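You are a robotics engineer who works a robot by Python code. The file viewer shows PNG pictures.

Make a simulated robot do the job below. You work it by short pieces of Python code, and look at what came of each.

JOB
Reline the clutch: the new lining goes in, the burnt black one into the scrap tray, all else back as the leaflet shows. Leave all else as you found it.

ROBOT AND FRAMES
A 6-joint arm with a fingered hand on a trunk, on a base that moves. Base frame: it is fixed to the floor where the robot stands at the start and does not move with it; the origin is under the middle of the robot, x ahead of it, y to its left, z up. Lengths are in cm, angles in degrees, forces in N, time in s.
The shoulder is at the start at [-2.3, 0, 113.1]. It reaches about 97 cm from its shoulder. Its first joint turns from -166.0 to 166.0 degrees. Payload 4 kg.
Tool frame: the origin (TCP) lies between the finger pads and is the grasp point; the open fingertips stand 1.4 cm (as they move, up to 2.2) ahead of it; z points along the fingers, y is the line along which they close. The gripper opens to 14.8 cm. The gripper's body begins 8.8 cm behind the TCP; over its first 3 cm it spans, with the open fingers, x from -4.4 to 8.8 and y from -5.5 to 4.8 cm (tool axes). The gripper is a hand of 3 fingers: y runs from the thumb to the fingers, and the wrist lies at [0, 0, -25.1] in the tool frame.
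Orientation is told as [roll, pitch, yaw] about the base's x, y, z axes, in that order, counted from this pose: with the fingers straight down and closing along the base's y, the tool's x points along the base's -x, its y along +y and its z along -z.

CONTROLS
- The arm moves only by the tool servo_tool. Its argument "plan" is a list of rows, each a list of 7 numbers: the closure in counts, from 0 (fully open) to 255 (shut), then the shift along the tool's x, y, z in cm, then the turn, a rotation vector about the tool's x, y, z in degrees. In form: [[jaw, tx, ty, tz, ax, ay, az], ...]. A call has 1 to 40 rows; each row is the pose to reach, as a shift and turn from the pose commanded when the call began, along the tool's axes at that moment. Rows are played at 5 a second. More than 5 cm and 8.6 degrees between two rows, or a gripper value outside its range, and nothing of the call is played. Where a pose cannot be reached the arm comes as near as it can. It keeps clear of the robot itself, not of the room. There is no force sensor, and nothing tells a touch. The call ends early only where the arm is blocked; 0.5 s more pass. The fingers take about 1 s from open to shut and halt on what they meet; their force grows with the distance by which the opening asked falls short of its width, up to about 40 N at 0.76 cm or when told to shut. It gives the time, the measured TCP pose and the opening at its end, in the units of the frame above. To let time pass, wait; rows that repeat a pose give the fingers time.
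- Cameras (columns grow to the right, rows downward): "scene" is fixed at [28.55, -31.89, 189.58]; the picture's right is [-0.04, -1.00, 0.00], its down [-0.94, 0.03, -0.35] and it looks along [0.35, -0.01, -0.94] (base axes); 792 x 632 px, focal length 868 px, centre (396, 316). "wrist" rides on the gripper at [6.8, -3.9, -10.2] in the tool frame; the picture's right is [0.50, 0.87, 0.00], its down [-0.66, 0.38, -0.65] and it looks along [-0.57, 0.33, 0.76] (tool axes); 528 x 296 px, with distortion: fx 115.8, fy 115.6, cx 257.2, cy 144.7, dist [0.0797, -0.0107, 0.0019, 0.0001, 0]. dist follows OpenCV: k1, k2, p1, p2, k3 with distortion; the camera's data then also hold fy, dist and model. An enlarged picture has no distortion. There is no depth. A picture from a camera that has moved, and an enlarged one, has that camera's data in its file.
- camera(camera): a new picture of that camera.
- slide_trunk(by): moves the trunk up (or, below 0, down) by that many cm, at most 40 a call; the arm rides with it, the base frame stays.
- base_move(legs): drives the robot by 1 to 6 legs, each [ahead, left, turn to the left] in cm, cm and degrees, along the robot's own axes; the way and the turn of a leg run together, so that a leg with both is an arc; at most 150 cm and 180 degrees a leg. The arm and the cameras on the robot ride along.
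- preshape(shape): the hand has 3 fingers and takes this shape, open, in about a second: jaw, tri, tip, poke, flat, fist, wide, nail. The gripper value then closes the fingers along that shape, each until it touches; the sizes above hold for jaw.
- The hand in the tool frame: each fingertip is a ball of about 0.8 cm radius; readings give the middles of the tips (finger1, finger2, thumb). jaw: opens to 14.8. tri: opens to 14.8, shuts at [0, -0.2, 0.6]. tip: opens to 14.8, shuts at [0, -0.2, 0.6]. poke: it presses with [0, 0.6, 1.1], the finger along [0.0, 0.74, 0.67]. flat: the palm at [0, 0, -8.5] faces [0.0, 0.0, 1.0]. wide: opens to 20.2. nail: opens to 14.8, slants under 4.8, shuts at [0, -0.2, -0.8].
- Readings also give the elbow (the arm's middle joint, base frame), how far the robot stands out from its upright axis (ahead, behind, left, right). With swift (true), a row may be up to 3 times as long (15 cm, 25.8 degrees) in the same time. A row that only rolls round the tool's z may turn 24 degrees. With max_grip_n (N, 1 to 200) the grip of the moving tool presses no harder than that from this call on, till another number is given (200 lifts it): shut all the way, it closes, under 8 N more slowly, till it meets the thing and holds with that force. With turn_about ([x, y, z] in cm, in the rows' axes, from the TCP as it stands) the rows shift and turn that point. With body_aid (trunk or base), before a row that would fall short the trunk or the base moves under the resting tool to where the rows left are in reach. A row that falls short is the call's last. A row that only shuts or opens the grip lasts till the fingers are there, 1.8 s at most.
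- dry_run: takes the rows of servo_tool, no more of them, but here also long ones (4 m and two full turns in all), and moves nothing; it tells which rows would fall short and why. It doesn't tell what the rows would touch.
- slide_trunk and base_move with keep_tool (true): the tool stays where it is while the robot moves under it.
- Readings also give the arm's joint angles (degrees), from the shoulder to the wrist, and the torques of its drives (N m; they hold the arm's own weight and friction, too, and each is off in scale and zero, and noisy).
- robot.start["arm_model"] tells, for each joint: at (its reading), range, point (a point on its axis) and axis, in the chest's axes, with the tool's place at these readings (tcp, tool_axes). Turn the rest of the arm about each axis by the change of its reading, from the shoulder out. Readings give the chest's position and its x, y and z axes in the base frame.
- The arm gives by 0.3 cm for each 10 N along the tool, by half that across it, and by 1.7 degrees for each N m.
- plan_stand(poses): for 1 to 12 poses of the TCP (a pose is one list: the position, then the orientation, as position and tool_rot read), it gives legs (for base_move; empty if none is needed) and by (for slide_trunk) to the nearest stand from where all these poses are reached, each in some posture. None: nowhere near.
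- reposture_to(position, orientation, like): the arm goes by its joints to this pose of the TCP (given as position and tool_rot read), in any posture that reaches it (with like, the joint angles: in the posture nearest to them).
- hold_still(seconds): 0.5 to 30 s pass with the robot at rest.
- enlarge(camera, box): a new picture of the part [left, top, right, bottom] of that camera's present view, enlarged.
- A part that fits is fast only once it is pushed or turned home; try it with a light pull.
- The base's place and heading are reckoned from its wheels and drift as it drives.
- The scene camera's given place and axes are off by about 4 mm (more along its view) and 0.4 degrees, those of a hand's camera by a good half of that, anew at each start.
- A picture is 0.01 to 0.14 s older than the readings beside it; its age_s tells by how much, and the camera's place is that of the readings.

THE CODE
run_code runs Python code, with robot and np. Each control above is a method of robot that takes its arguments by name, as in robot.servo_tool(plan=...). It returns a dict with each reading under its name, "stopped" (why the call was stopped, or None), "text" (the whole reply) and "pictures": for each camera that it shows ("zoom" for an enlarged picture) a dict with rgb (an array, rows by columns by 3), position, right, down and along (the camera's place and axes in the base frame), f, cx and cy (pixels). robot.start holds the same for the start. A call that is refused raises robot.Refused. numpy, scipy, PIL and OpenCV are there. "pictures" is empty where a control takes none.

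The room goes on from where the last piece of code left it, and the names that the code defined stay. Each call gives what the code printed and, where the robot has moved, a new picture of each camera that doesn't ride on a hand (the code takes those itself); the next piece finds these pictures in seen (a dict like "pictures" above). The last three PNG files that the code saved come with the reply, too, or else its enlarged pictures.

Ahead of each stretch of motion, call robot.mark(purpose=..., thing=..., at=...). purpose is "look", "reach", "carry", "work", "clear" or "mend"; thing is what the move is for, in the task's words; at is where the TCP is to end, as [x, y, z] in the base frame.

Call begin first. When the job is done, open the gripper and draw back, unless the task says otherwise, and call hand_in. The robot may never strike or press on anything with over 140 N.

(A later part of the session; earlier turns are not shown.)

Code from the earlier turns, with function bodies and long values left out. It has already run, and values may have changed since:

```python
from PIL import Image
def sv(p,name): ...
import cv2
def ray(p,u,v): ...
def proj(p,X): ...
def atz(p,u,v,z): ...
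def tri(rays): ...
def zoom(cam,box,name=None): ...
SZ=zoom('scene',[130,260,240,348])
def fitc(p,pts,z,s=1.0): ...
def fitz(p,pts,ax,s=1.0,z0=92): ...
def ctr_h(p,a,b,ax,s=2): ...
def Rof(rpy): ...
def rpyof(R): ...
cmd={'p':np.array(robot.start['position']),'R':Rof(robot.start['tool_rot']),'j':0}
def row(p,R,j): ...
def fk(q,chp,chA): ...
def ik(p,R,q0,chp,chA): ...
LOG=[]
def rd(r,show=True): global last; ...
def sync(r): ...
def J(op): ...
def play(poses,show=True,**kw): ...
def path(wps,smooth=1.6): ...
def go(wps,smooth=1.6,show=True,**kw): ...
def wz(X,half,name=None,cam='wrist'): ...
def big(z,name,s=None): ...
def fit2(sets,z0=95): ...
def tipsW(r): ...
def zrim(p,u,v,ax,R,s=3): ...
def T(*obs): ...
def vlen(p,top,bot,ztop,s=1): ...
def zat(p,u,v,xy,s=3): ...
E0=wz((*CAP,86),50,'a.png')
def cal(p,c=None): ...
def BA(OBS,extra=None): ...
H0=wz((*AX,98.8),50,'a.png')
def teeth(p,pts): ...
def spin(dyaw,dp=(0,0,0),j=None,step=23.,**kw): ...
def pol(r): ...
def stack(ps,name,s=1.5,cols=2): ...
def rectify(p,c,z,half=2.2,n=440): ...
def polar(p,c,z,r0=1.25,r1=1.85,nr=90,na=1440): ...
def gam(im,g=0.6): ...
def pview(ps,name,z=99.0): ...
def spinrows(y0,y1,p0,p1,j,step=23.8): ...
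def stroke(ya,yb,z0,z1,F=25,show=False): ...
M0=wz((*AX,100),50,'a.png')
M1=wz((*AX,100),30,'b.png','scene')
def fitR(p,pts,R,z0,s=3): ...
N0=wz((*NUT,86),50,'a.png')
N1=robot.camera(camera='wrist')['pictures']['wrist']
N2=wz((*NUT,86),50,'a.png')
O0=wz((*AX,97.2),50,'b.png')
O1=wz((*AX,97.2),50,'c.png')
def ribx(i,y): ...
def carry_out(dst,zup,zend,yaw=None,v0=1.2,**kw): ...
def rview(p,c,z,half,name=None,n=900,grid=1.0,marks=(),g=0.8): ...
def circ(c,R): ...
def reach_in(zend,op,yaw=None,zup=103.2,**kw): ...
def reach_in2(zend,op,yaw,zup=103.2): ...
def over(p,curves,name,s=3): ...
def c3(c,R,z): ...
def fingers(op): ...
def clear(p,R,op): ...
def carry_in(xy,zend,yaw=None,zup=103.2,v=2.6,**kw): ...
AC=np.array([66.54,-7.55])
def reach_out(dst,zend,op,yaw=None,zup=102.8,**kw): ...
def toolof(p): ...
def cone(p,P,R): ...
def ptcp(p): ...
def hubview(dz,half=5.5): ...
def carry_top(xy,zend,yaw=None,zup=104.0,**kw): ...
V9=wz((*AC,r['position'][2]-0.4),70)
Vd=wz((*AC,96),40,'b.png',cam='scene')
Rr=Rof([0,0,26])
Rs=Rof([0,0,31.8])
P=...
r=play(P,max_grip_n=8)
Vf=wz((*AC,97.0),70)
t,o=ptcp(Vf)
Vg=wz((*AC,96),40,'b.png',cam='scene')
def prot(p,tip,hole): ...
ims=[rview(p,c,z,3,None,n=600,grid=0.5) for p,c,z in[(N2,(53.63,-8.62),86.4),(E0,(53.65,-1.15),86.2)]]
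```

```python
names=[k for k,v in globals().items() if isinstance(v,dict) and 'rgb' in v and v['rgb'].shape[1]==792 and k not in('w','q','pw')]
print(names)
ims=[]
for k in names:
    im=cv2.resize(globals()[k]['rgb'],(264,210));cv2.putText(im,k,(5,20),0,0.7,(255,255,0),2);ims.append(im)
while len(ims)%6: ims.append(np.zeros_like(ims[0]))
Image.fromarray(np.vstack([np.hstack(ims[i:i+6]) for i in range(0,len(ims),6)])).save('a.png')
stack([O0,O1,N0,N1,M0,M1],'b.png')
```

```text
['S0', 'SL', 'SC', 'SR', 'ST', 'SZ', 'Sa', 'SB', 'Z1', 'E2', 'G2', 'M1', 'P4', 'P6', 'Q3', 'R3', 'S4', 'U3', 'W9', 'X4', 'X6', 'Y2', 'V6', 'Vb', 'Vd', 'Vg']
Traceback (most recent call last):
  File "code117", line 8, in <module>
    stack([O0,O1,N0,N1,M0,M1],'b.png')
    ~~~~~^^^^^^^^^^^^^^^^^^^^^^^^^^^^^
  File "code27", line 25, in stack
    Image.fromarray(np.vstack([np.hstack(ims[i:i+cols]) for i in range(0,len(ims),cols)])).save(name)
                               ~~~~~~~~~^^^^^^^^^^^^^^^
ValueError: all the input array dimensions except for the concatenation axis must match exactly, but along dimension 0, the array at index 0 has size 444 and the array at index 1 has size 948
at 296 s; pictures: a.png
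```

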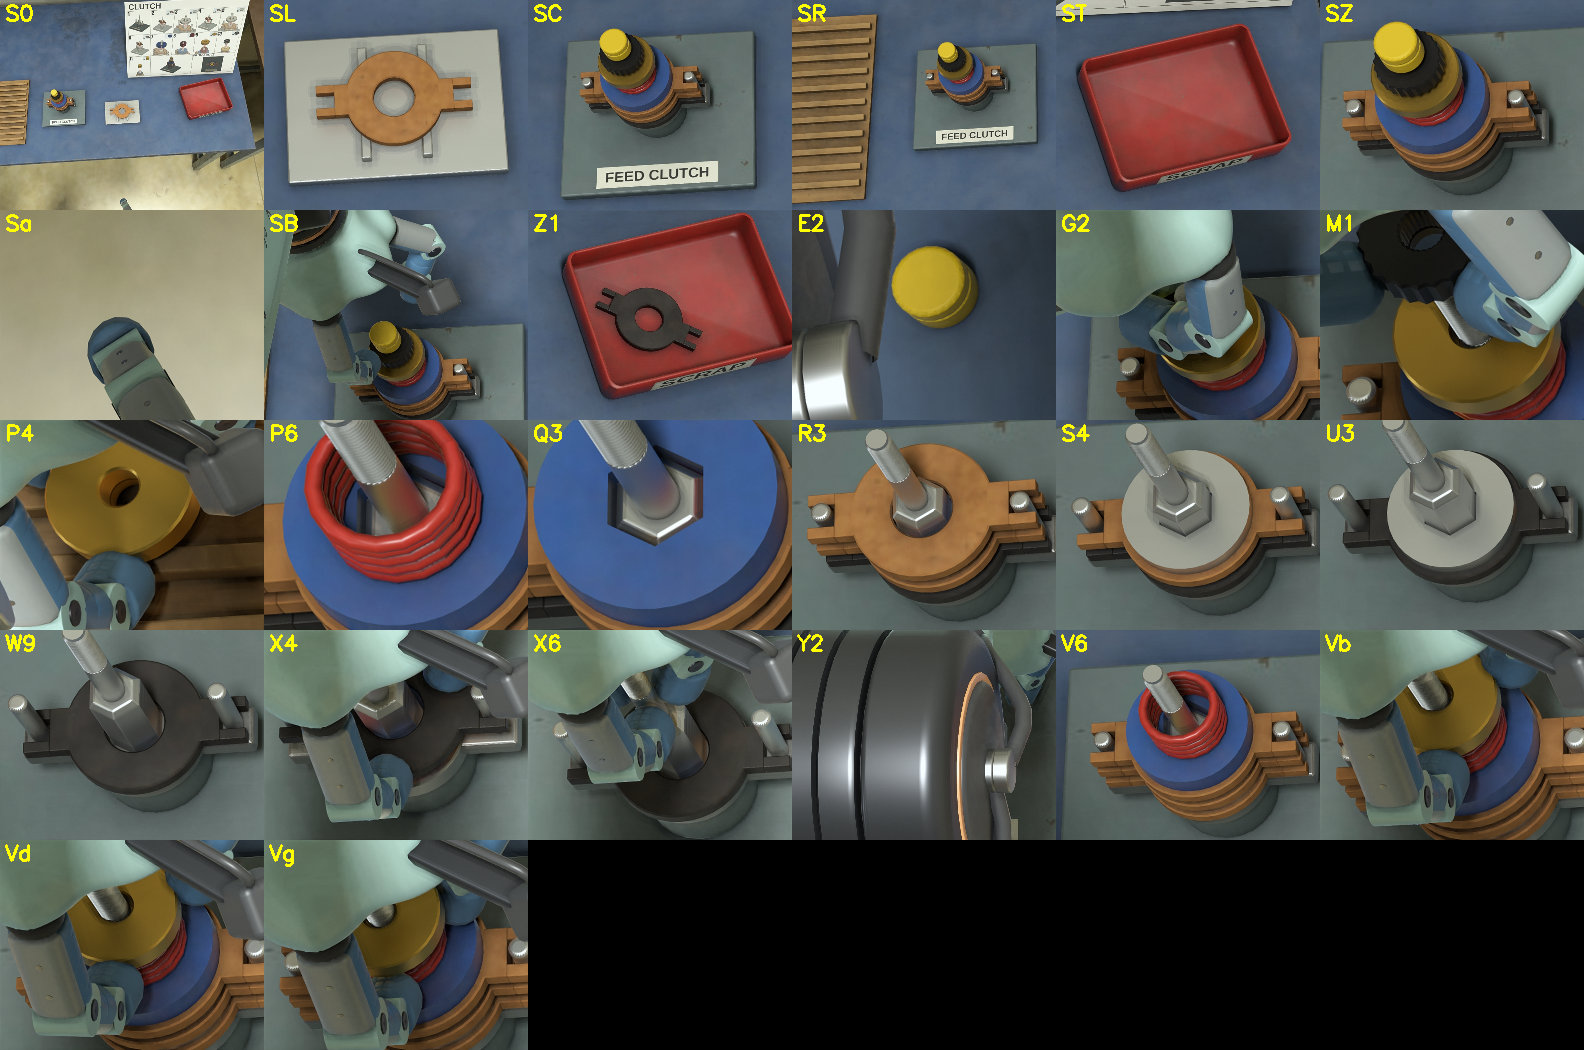

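```python
def warp(p,ref,z=96):
    H,W=ref['rgb'].shape[:2];u,v=np.meshgrid(np.arange(W),np.arange(H))
    d=((u-ref['cx'])/ref['f'])[...,None]*np.array(ref['right'])+((v-ref['cy'])/ref['f'])[...,None]*np.array(ref['down'])+np.array(ref['along'])
    uv=proj(p,np.array(p['position'])+100*d.reshape(-1,3)).astype(np.float32)
    return cv2.remap(p['rgb'],uv[:,0].reshape(H,W),uv[:,1].reshape(H,W),cv2.INTER_CUBIC)
ims=[gam(warp(p,Vg),0.8) for p in (SZ,Vg,M1,Vd)]
for im in ims:
    im[::50,:]=im[::50,:]//2+np.array([0,120,0],np.uint8);im[:,::50]=im[:,::50]//2+np.array([0,120,0],np.uint8)
Image.fromarray(np.vstack([np.hstack(ims[:2]),np.hstack(ims[2:])])).save('a.png')
```

```text
at 296 s; pictures: a.png
```

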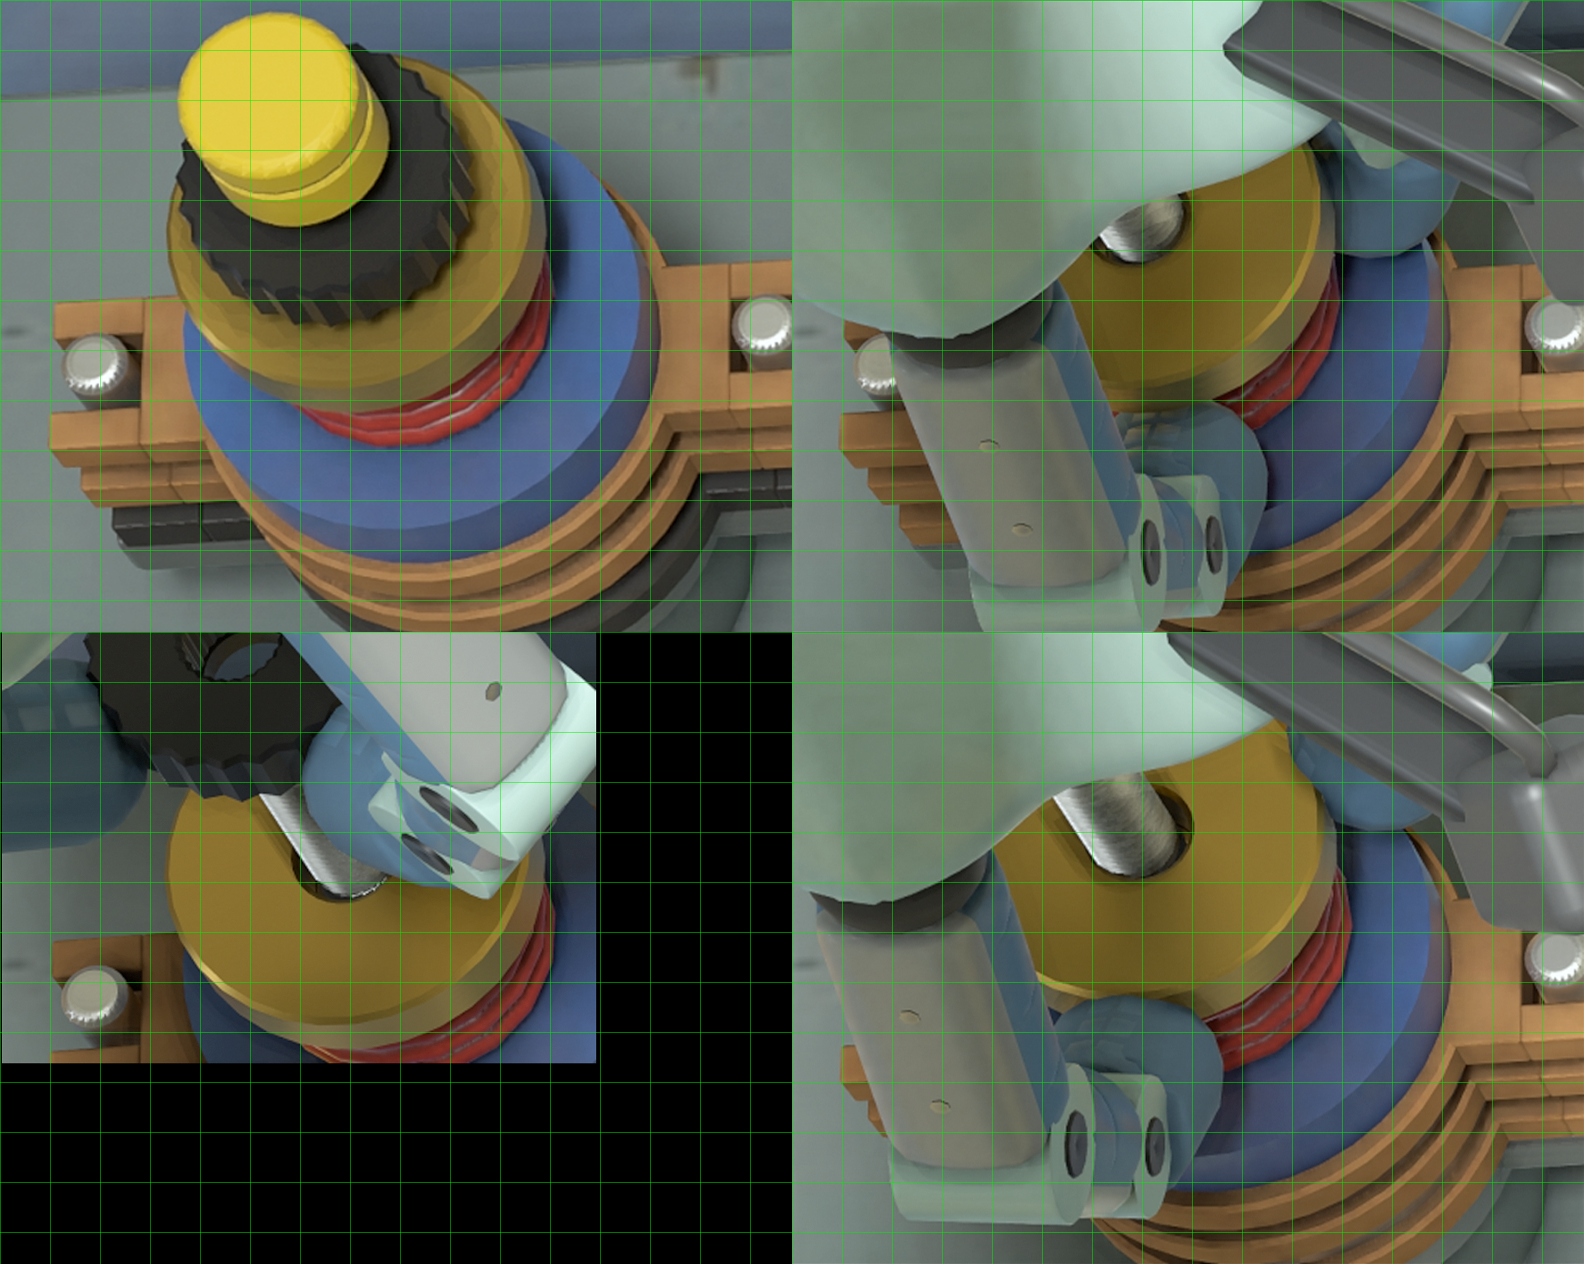

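```python
robot.mark(purpose="clear", thing="red spring", at=[66.5,-7.55,103])
r=play([(cmd['p'],cmd['R'],J(5.3))],show=False)
D=np.array([53.52,-9.07])
robot.mark(purpose="reach", thing="knurled nut", at=[*D,86.7])
r=reach_out(D,86.75,4.8,31.8,zup=102.9);print(pol(r))
Vi=wz((*D,86.4),70);t,o=ptcp(Vi);print(t,o);rview(Vi,t[:2],86.4,3,'b.png',grid=0.5,g=0.55)
Vj=wz((*AC,96),40,None,cam='scene')
def pair(ps,name,ref):
    ims=[np.ascontiguousarray(gam(warp(p,ref),0.8)) for p in ps]
    for im in ims:
        im[::50,:]=im[::50,:]//2+np.array([0,120,0],np.uint8);im[:,::50]=im[:,::50]//2+np.array([0,120,0],np.uint8)
    Image.fromarray(np.hstack(ims)).save(name)
pair([SZ,Vj],'a.png',Vg)
```

```text
t 299.6 pos [53.7, -9.0, 86.72] rot [0.1, 0.1, 32.0] open 4.68 stop None | err [ 0.18  0.07 -0.03]
   tips [[2.84, 1.61, 0.67], [-2.77, 1.55, 0.6], [-0.06, -3.19, 0.61]] q [-9.5, 23.0, 0.0, 132.0, -3.6, 17.9, -109.0] tq [-0.42, -14.81, -0.02, -2.75, 0.03, -0.02, -0.01]
[ 3.26 -0.45  0.67  3.17  0.77  0.6   3.19 -1.08  0.61]
[53.78 -9.   86.58] [ 0.25 -0.01 31.94]
at 300 s; pictures: scene, b.png, a.png
```

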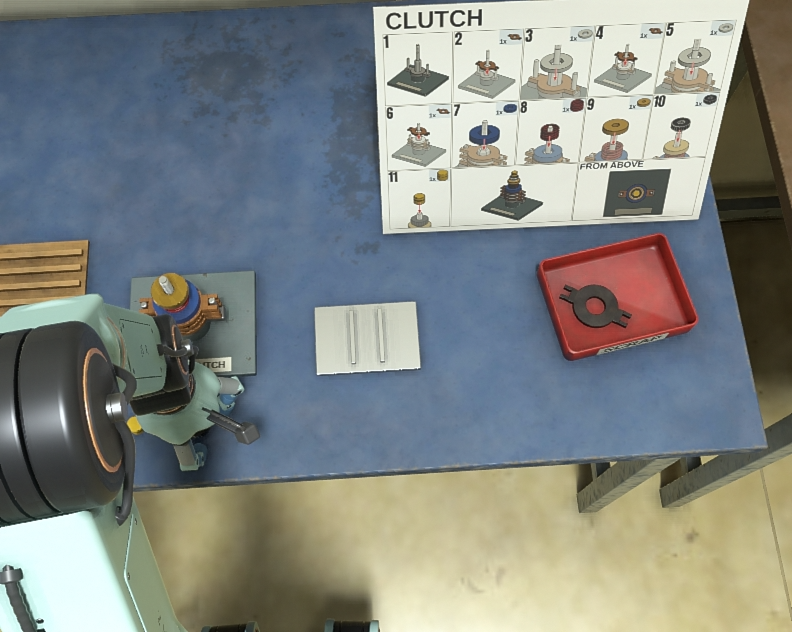

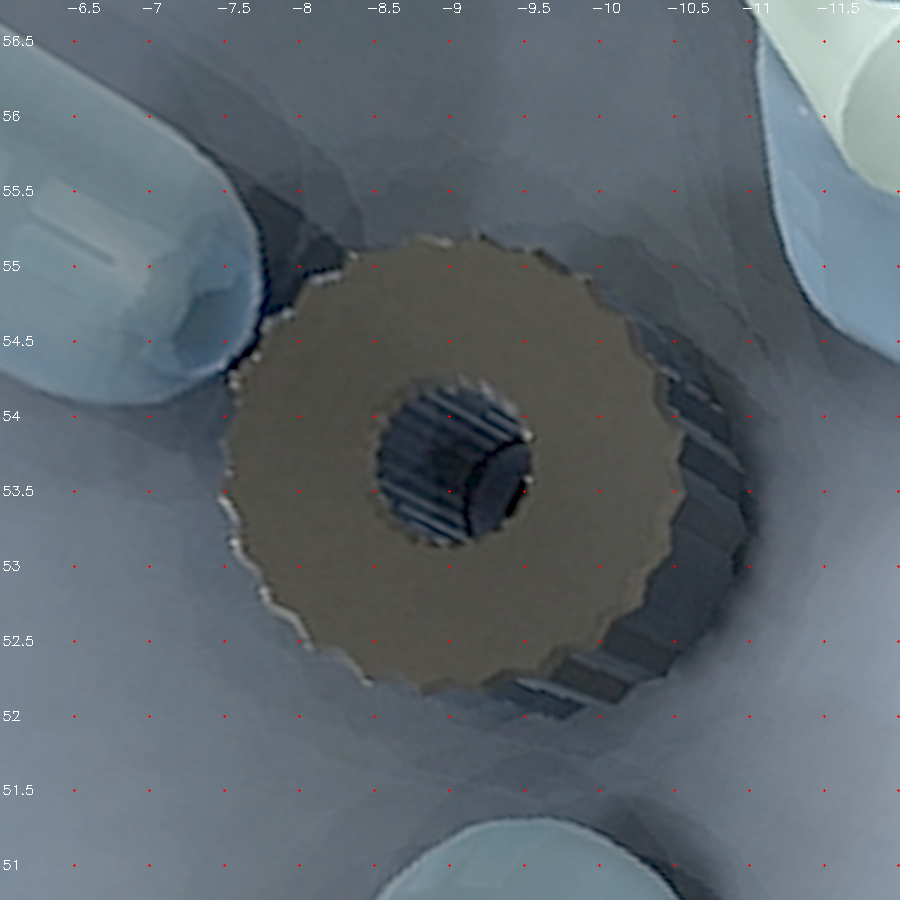

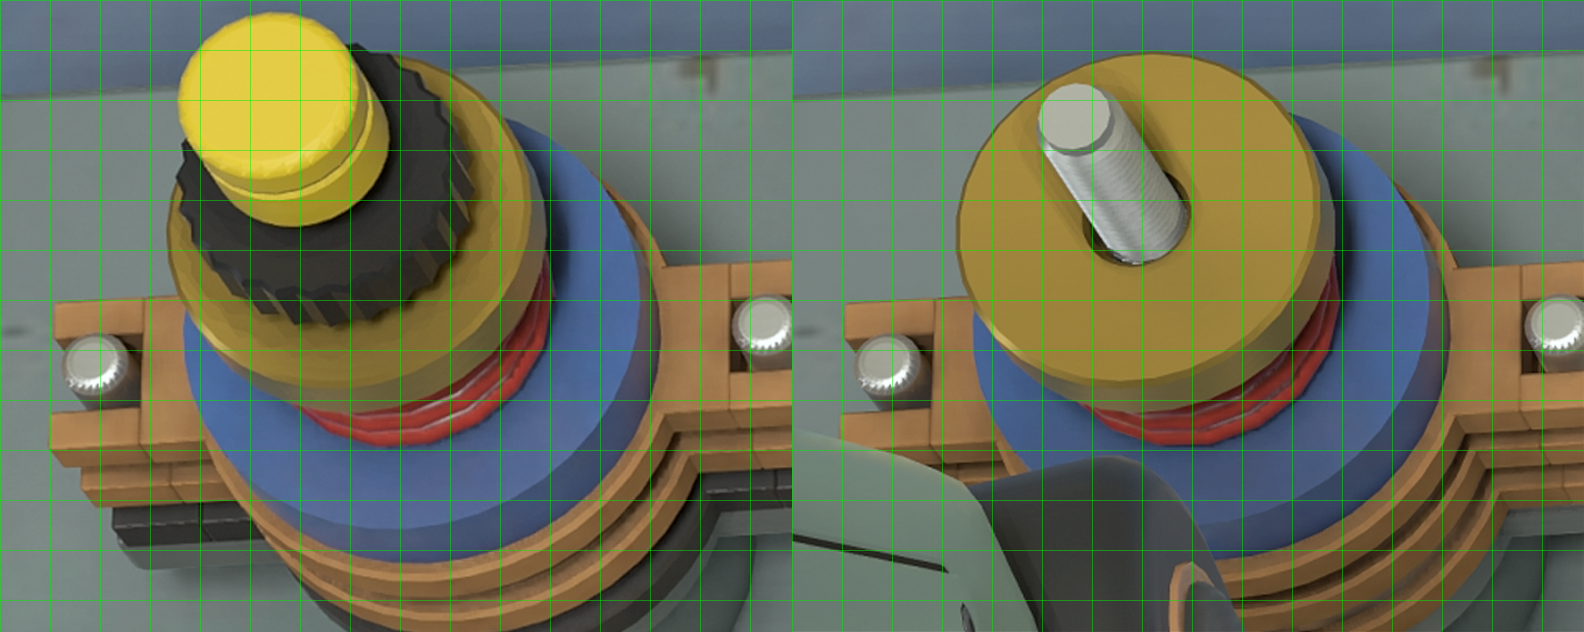

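```python
D=np.array([53.45,-9.08])
r=play([(np.r_[D,86.72],cmd['R'],255)],max_grip_n=15);print(pol(r))
Vk=wz((*D,86.4),60);t,o=ptcp(Vk);print(t,o);rview(Vk,t[:2],86.4,2.25,'b.png',grid=0.5,g=0.55)
for l in LOG:
    if 30<l['t']<92: print(l['t'],l['position'],l['tool_rot'],l['opening'],pol(l),l['joint torques'][1],l['joint torques'][6],l['joint angles'][6])
```

```text
t 301.0 pos [53.42, -9.03, 86.7] rot [0.1, 0.0, 31.9] open 2.43 stop None | err [-0.03  0.05 -0.02]
   tips [[1.73, 1.0, 0.65], [-1.74, 1.15, 0.67], [-0.02, -1.93, 0.6]] q [-9.3, 22.9, 0.0, 132.2, -3.6, 17.8, -109.1] tq [0.43, -14.13, 0.3, -3.23, 0.08, 0.11, -0.03]
[ 2.    0.03  0.65  2.09 -3.46  0.67  1.93 -0.59  0.6 ]
[53.54 -9.26 86.53] [ 0.13 -0.17 31.91]
30.5 [66.4, -7.3, 99.24] [0.2, 0.1, 119.6] 2.61 [ 2.3  -1.43  0.64  2.1   2.46  0.58  1.98  1.16  0.53] -15.77 -0.06 160.9
31.1 [66.45, -7.46, 99.06] [0.3, 0.3, 125.6] 2.63 [2.17 6.18 0.65 2.09 8.1  0.61 1.98 1.16 0.53] -16.38 -0.15 155.4
31.7 [66.59, -7.46, 99.15] [0.4, 0.0, 131.1] 2.64 [2.11 8.66 0.56 2.12 9.6  0.51 1.98 1.16 0.53] -16.49 -0.31 149.3
32.3 [66.56, -7.49, 99.07] [0.2, 0.1, 137.0] 2.64 [ 2.17 15.19  0.6   2.3  15.9   0.59  1.98  1.16  0.53] -16.09 -0.45 143.4
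32.9 [66.54, -7.5, 99.07] [0.2, 0.5, 143.4] 2.6 [ 2.24 17.54  0.55  2.14 20.32  0.57  1.98  1.16  0.53] -16.62 0.01 137.4
33.7 [66.54, -7.5, 99.12] [0.3, 0.3, 143.7] 2.59 [ 2.24 17.54  0.55  2.08 18.04  0.65  1.98  1.16  0.53] -22.64 -0.02 137.1
34.7 [66.53, -7.53, 99.09] [0.1, 0.3, 143.6] 4.28 [ 3.1   0.46  0.58  3.   -0.41  0.62  3.   -0.38  0.58] -17.16 -0.02 137.0
35.8 [66.5, -7.51, 99.11] [0.0, 0.4, 143.6] 2.39 [ 2.23  1.05  0.72  2.04 -1.35  0.6   1.98  0.58  0.51] -15.49 0.05 137.1
36.4 [66.62, -7.46, 99.25] [0.2, -0.2, 155.3] 2.38 [ 2.    6.24  0.56  2.17  9.23  0.67  1.86 -1.54  0.6 ] -15.6 -0.31 125.2
37.0 [66.66, -7.5, 99.25] [0.3, -0.3, 160.3] 2.38 [ 1.95 11.88  0.62  2.34 13.65  0.59  1.86 -1.54  0.6 ] -16.9 -0.27 120.0
37.6 [66.67, -7.44, 99.25] [0.6, -0.3, 165.2] 2.41 [ 2.07 16.18  0.69  2.42 16.88  0.58  1.85  1.86  0.5 ] -15.93 -0.2 115.6
38.0 [66.71, -7.37, 99.18] [0.6, -0.2, 169.9] 2.41 [ 1.98 20.12  0.58  2.3  20.01  0.61  1.8  -0.32  0.48] -15.83 -0.33 111.0
39.2 [66.35, -7.34, 99.12] [0.1, 0.1, 170.6] 4.07 [ 2.78  3.12  0.58  2.78 -1.    0.56  2.77 -0.21  0.59] -17.33 -0.04 110.0
40.3 [66.38, -7.36, 99.16] [0.2, 0.2, 170.5] 2.58 [ 2.09 -0.49  0.54  2.18  1.79  0.6   1.85 -0.31  0.46] -15.71 -0.01 110.2
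41.0 [66.52, -7.37, 99.04] [0.7, 0.0, 178.2] 2.58 [ 2.15 11.04  0.59  2.23  8.39  0.6   1.85 -0.31  0.46] -15.51 -0.16 103.0
41.6 [66.77, -7.3, 99.13] [0.4, 0.0, -177.8] 2.57 [ 2.08 15.    0.59  2.28 12.68  0.64  1.85 -0.31  0.46] -15.71 -0.37 98.7
42.1 [66.8, -7.26, 99.13] [0.6, -0.3, -174.0] 2.57 [ 2.04 15.99  0.61  2.28 12.68  0.64  1.85 -0.31  0.46] -15.25 -0.51 95.1
42.8 [66.83, -7.27, 99.02] [0.6, -0.3, -170.3] 2.57 [ 2.04 15.99  0.61  2.34 12.57  0.55  1.85 -0.31  0.46] -15.47 -0.56 91.3
43.2 [66.82, -7.27, 99.02] [0.3, -0.4, -166.4] 2.57 [ 2.04 15.99  0.61  2.34 12.57  0.55  1.85 -0.31  0.46] -15.69 -0.51 87.2
43.8 [66.78, -7.22, 99.03] [0.6, -0.4, -158.0] 2.57 [ 2.04 15.99  0.61  2.34 12.57  0.55  1.85 -0.31  0.46] -16.14 -0.32 79.3
44.5 [66.62, -7.27, 99.1] [0.4, -0.1, -147.9] 2.57 [ 1.94 13.96  0.59  2.28 11.57  0.6   1.85 -0.31  0.46] -16.0 -0.16 68.8
45.1 [66.6, -7.21, 99.05] [0.4, -0.3, -132.6] 2.57 [ 2.04 12.22  0.56  2.28 11.57  0.6   1.85 -0.31  0.46] -16.1 -0.17 53.7
45.7 [66.48, -7.18, 99.09] [0.5, -0.2, -112.3] 2.57 [ 2.04 12.22  0.56  2.28 11.57  0.6   1.85 -0.31  0.46] -16.48 -0.16 33.5
46.3 [66.38, -7.23, 99.16] [0.2, 0.1, -92.7] 2.57 [ 2.04 12.22  0.56  2.28 11.57  0.6   1.85 -0.31  0.46] -16.67 -0.05 13.1
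48.5 [66.52, -7.67, 99.33] [0.1, 0.2, 84.7] 2.57 [ 2.04 12.22  0.56  2.28 11.57  0.6   1.85 -0.31  0.46] -17.56 -0.18 -164.5
57.2 [66.41, -7.4, 99.41] [0.0, 0.2, 84.9] 2.7 [ 1.96  2.07  0.48  1.84 -3.26  0.48  2.    1.43  0.45] -19.64 -0.07 -164.4
65.6 [66.52, -7.3, 99.48] [0.0, 0.1, 85.2] 2.82 [ 2.1  -0.87  0.51  1.93  0.26  0.52  1.89  0.91  0.49] -19.34 -0.03 -164.7
74.3 [66.52, -7.49, 99.53] [0.0, 0.0, 85.3] 2.6 [ 1.92 -1.03  0.44  2.    1.64  0.62  2.01  0.57  0.46] -18.47 -0.13 -165.0
82.5 [66.5, -7.38, 99.94] [0.0, 0.1, 85.2] 2.7 [ 2.07 -1.7   0.49  1.85 -1.55  0.5   2.01  0.57  0.46] -16.11 0.01 -164.8
83.5 [66.46, -7.39, 100.56] [0.0, 0.1, 84.8] 2.7 [ 2.07 -1.7   0.49  1.85 -1.55  0.5   2.01  0.57  0.46] -16.6 -0.01 -164.5
84.8 [66.51, -7.44, 103.49] [0.0, 0.1, 84.8] 2.73 [ 2.07 -1.7   0.49  1.84  0.64  0.46  2.15  0.    0.53] -15.89 -0.04 -164.7
87.6 [53.63, -8.62, 86.58] [0.0, 0.1, 31.7] 2.72 [ 1.99 -4.72  0.57  1.8   4.    0.53  2.18  1.05  0.56] -15.42 -0.06 -107.0
88.8 [53.62, -8.62, 86.59] [0.0, 0.1, 31.7] 4.53 [3.04 0.19 0.63 2.98 1.37 0.61 2.99 0.38 0.49] -13.93 -0.04 -106.9
91.9 [66.35, -7.37, 97.81] [0.0, 0.1, 31.7] 5.68 [3.55 0.47 0.63 3.57 0.99 0.6  3.56 0.   0.51] -16.75 -0.02 -111.2
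at 301 s; pictures: scene, b.png
```

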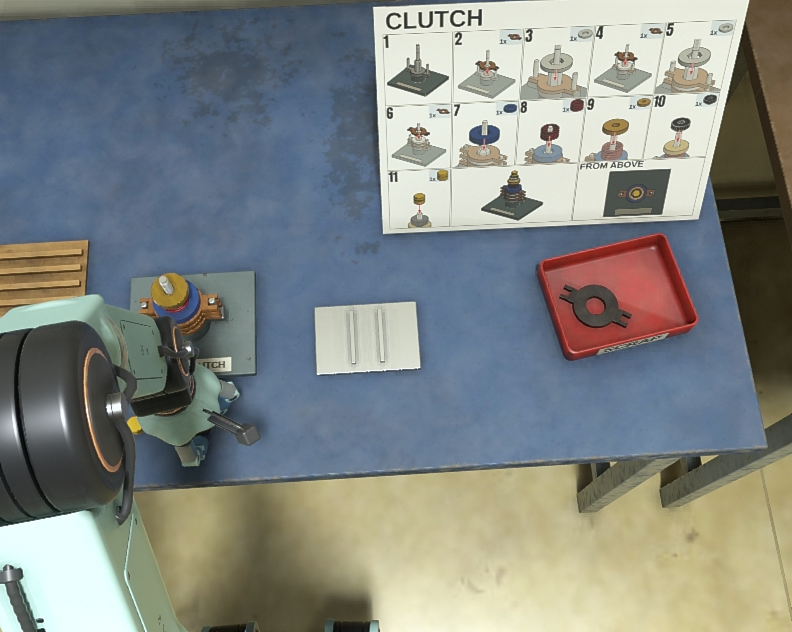

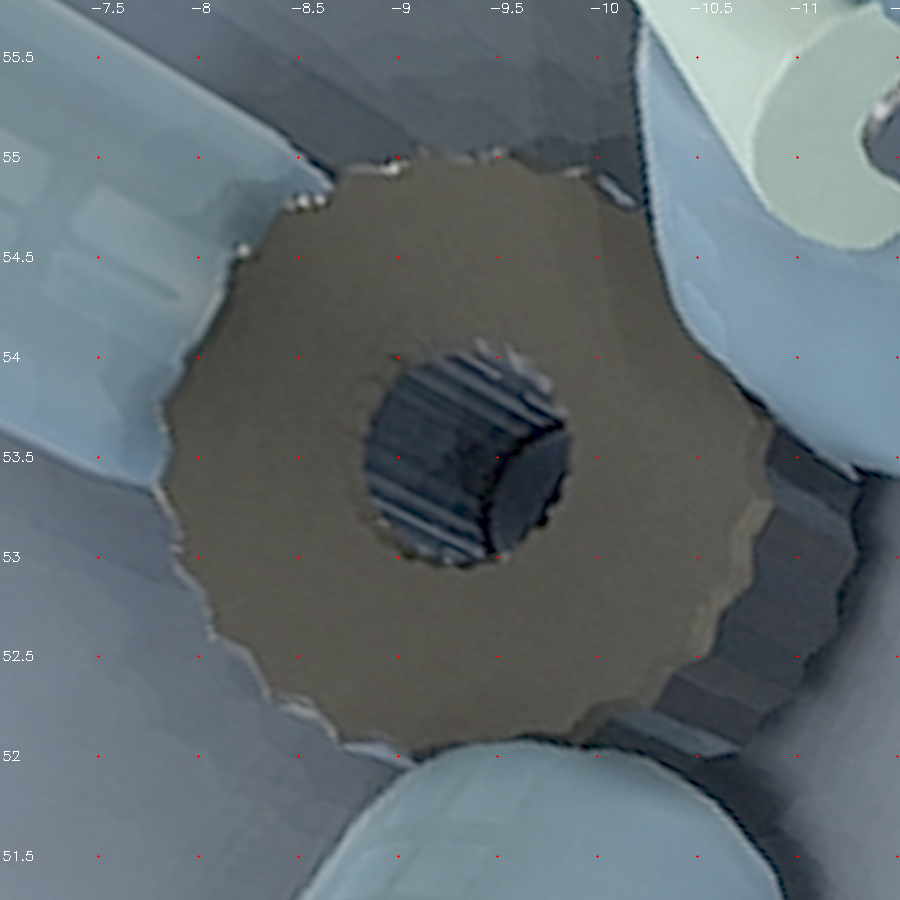

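```python
G=np.array([66.49,-7.40])
robot.mark(purpose="carry", thing="knurled nut", at=[*G,99.8])
r=carry_top(G,102.7,yaw=84.0);print(pol(r))
Vl=wz((*AC,98),80);t,o=ptcp(Vl);print(t,o);big(Vl,'a.png')
rview(Vl,AC,t[2]-0.13,2.25,'b.png',grid=0.5,g=0.55);rview(Vl,AC,93.5,5.5,'c.png')
```

```text
t 304.2 pos [66.46, -7.37, 102.66] rot [-0.2, 0.3, 83.8] open 2.43 stop None | err [-0.03  0.03 -0.04]
   tips [[1.73, 1.0, 0.65], [-1.74, 1.15, 0.67], [-0.02, -1.93, 0.6]] q [-9.4, 17.7, 0.0, 101.8, -1.9, 53.2, -163.0] tq [-0.45, -15.86, 0.14, -6.52, 0.06, 0.03, -0.02]
[ 2.    0.03  0.65  2.09 -3.46  0.67  1.93 -0.59  0.6 ]
[ 66.49  -7.47 102.56] [-0.18  0.23 83.66]
at 304 s; pictures: scene, a.png, b.png, c.png
```

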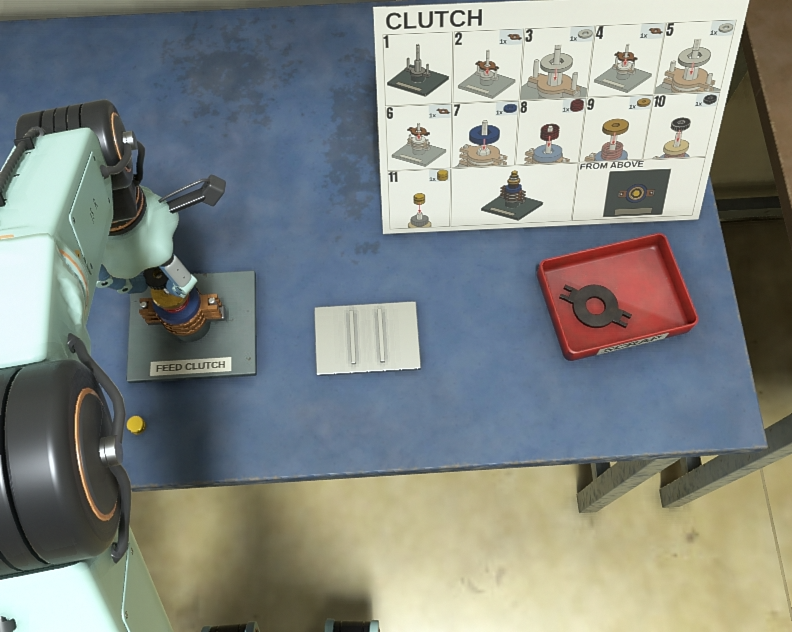

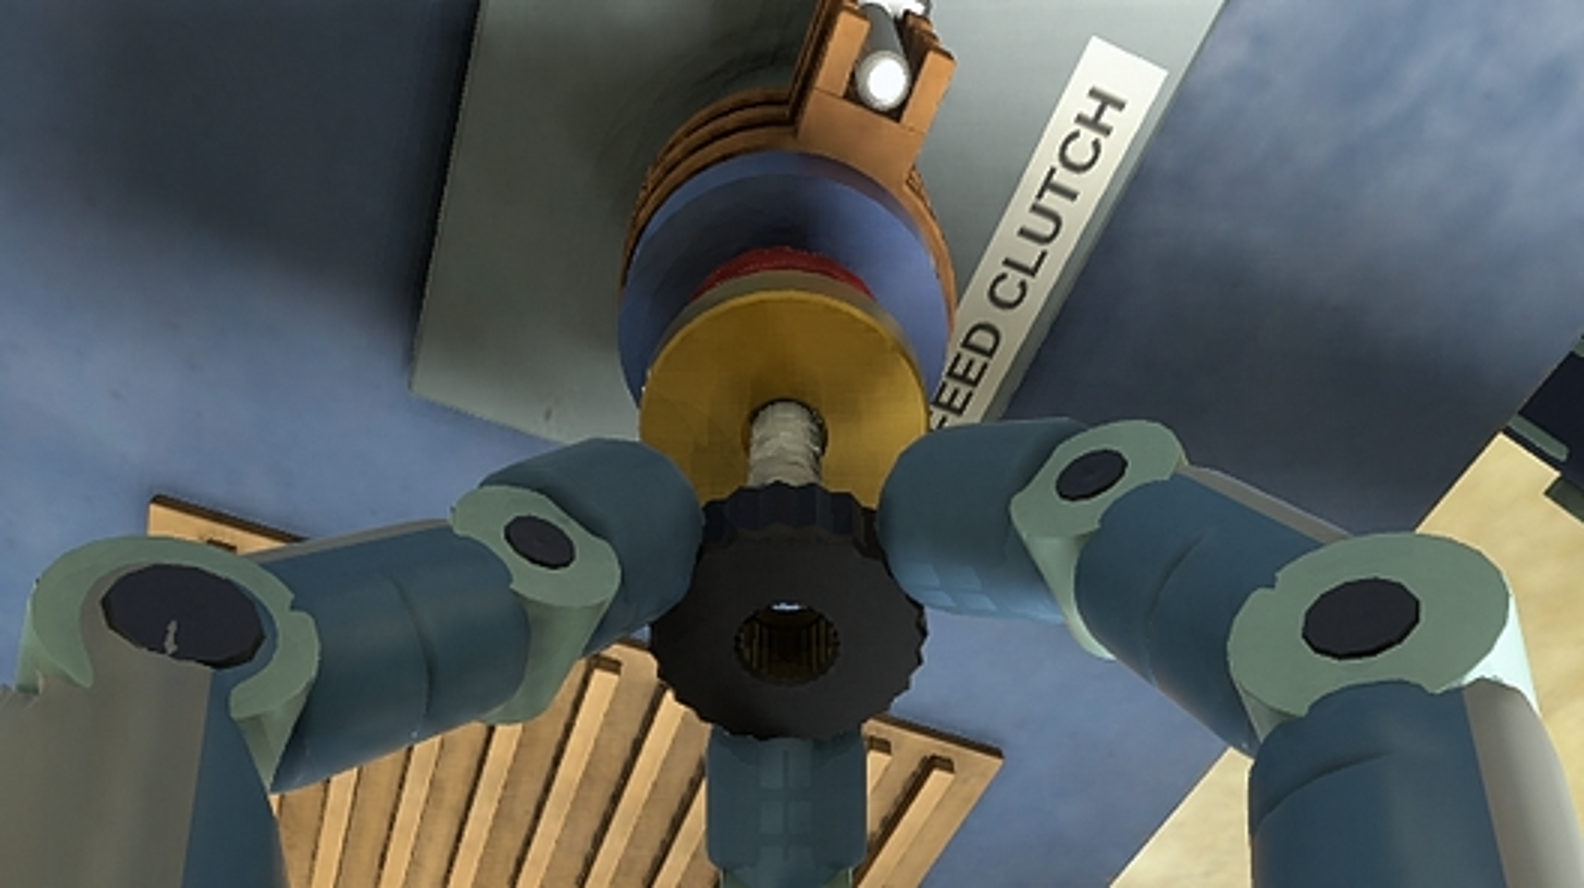

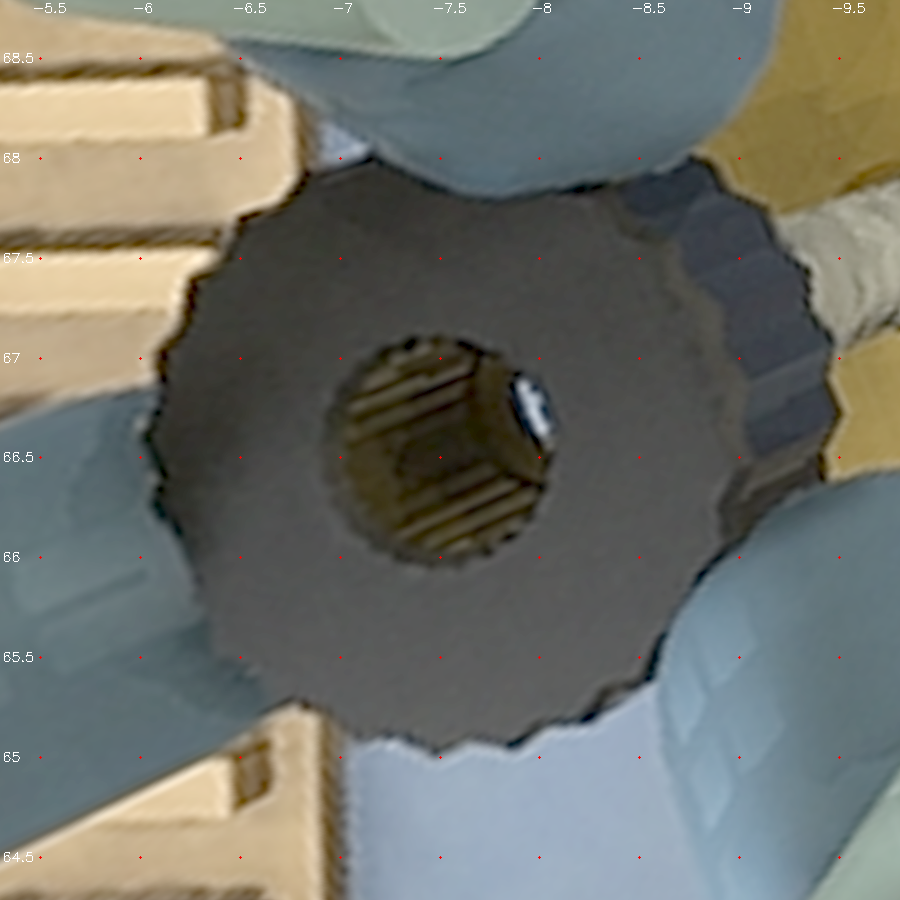

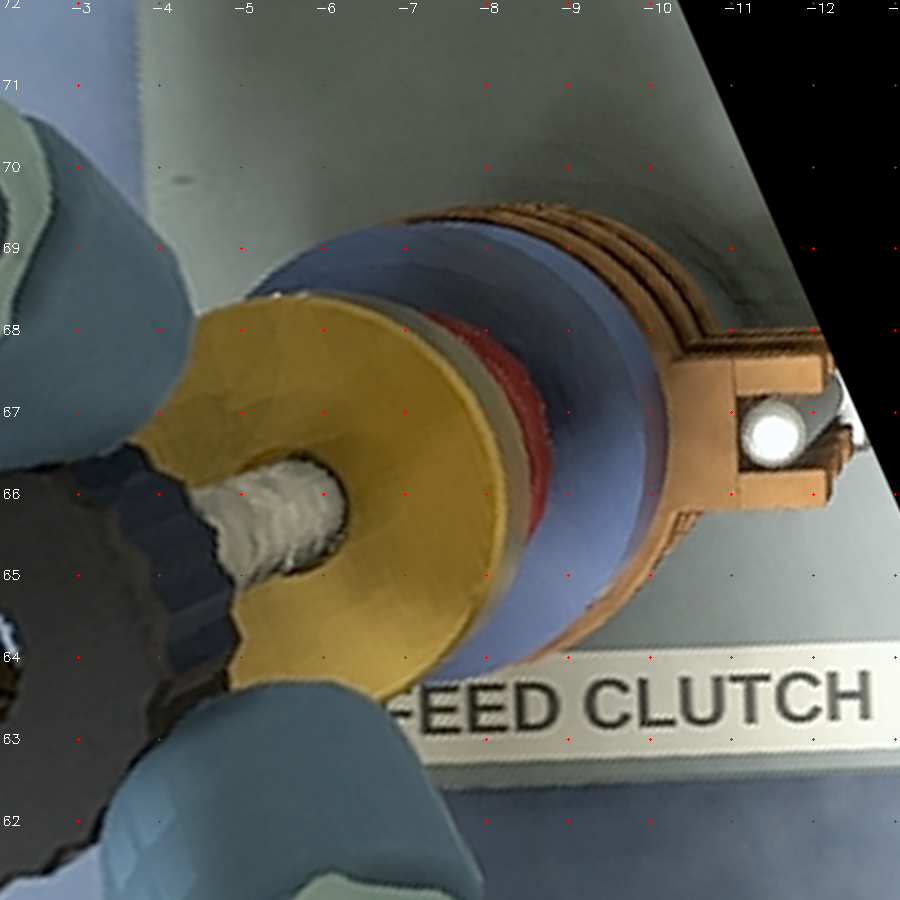

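```python
G=np.array([66.55,-7.37])
r=go([((*G,102.4),None,None,0.35),((*G,101.3),None,None,0.45)]);print(pol(r))
if abs(r['position'][2]-101.25)<0.22 and r['joint torques'][1]<-14.5:
    r=go([((*G,99.95),None,None,0.55)]);print(pol(r))
Vm=wz((*AC,99.6),45);t,o=ptcp(Vm);print(t,o);big(Vm,'a.png');big(H0,'b.png');print(ptcp(H0))
```

```text
t 305.5 pos [66.45, -7.43, 101.29] rot [-0.2, 0.4, 83.7] open 2.54 stop None | err [-0.1  -0.06 -0.01]
   tips [[1.72, 0.92, 0.52], [-1.74, 1.15, 0.67], [-0.02, -1.93, 0.6]] q [-9.4, 18.9, 0.0, 102.5, -2.1, 51.3, -162.9] tq [-1.44, -15.21, 0.1, -6.26, 0.58, -0.33, -0.02]
[ 1.95 -1.86  0.52  2.09 -3.46  0.67  1.93 -0.59  0.6 ]
t 306.7 pos [66.58, -7.37, 99.99] rot [-0.2, 0.2, 83.7] open 2.54 stop None | err [0.03 0.   0.04]
   tips [[1.8, 0.94, 0.61], [-1.74, 1.15, 0.67], [-0.02, -1.93, 0.6]] q [-9.3, 20.1, 0.0, 103.3, -2.1, 49.4, -162.9] tq [-2.33, -16.33, 0.36, -5.59, 0.7, -0.36, -0.05]
[ 2.03 -2.43  0.61  2.09 -3.46  0.67  1.93 -0.59  0.6 ]
[66.62 -7.53 99.78] [-0.07  0.22 83.63]
(array([66.49, -7.31, 98.99]), array([ 0.22,  0.29, 85.5 ]))
at 307 s; pictures: scene, a.png, b.png
```

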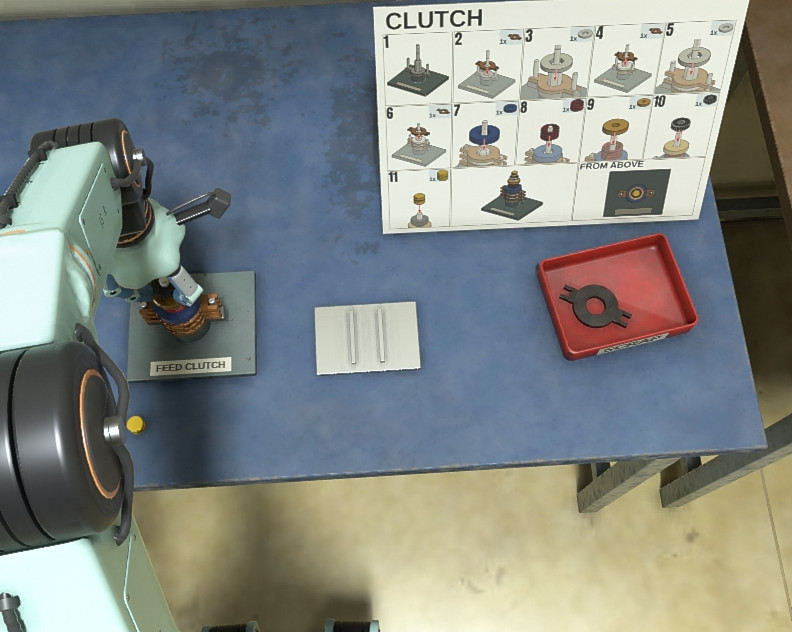

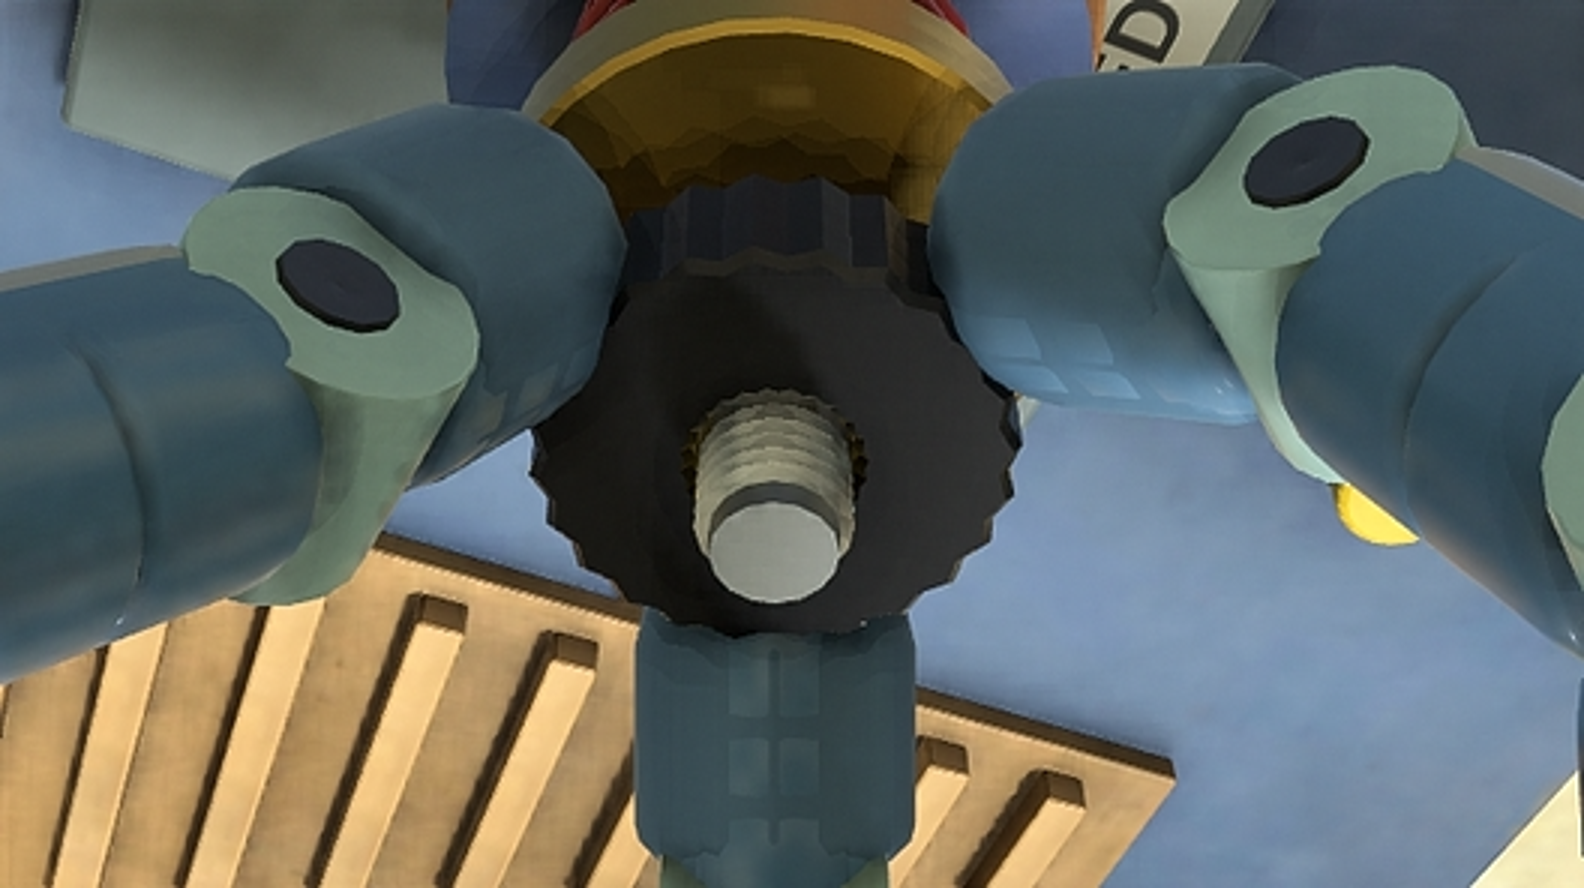

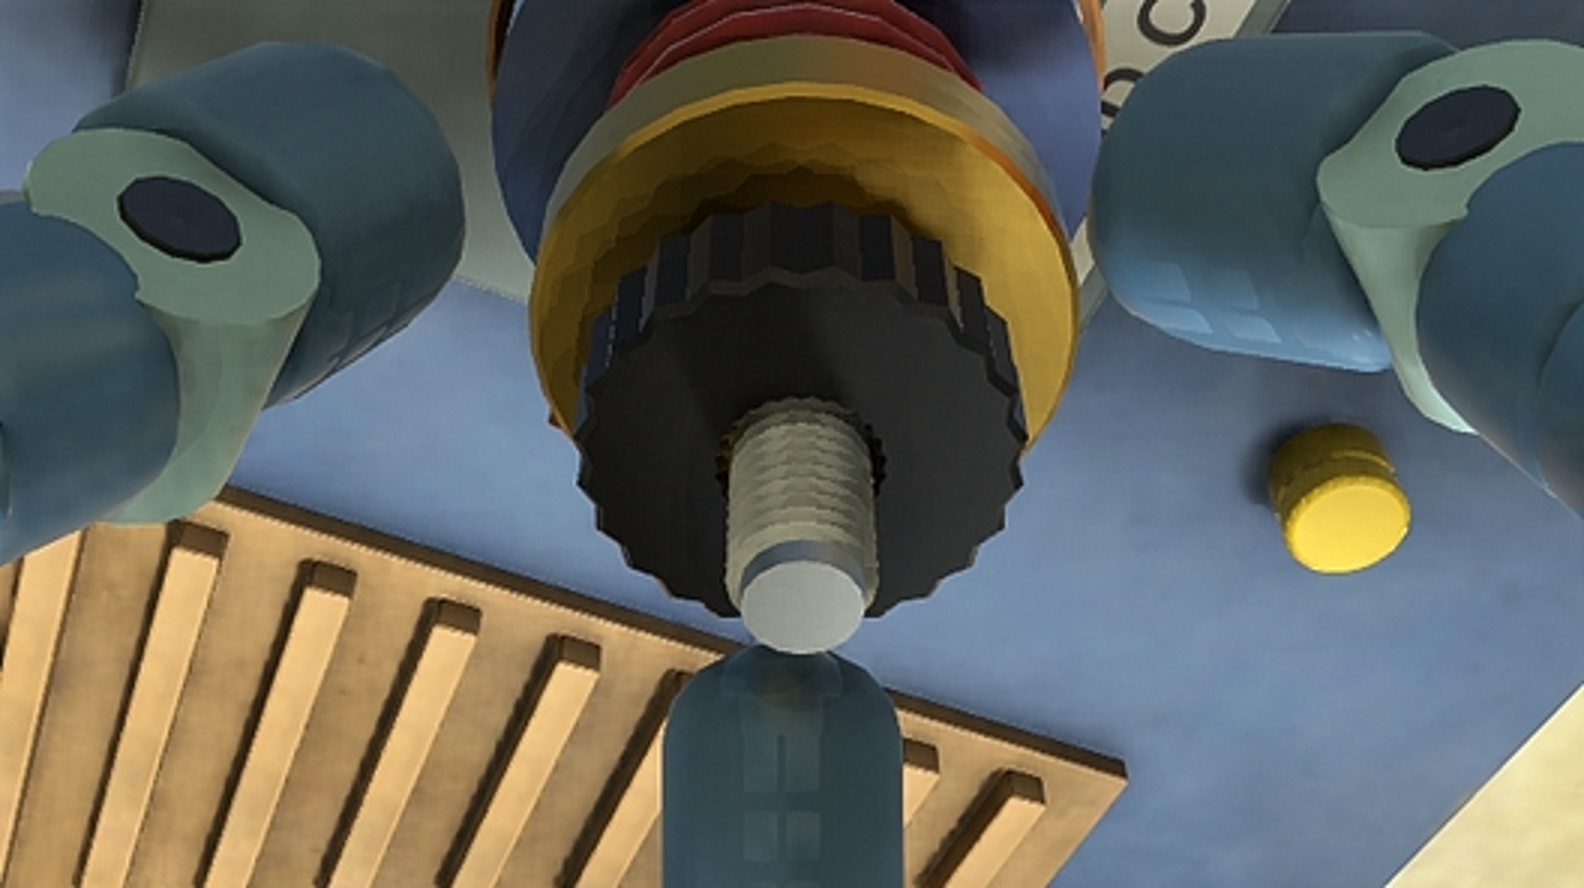

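```python
AX=np.array([66.52,-7.46])
robot.mark(purpose="work", thing="knurled nut", at=[*AX,99.2])
P=[(np.r_[AX,99.8],cmd['R'],255)]+spinrows(84,-245,np.r_[AX,99.78],np.r_[AX,99.6],255)
r=play(P,max_grip_n=22);cmd['yaw']=-245.;print(pol(r))
def nutpic(name='a.png'):
    p=wz((*AC,99.7),30);t,o=ptcp(p);print('ptcp',t,o)
    if name: Image.fromarray(gam(cv2.resize(p['rgb'],None,fx=3,fy=3,interpolation=cv2.INTER_CUBIC),0.6)).save(name)
    return p
Vn=nutpic()
```

```text
t 310.2 pos [66.57, -7.57, 99.7] rot [-0.1, 0.0, 115.1] open 2.56 stop None | err [ 0.05 -0.11  0.1 ]
   tips [[1.64, 1.04, 0.47], [-1.75, 0.95, 0.38], [0.1, -1.91, 0.46]] q [-9.0, 20.3, 0.0, 103.4, -1.3, 49.1, 164.9] tq [0.47, -14.56, 0.1, -5.88, -0.04, -0.6, -0.03]
[1.94 2.38 0.47 1.99 1.5  0.38 1.91 3.   0.46]
ptcp [66.48 -7.55 99.55] [ -0.01  -0.2  114.98]
at 310 s; pictures: scene, a.png
```

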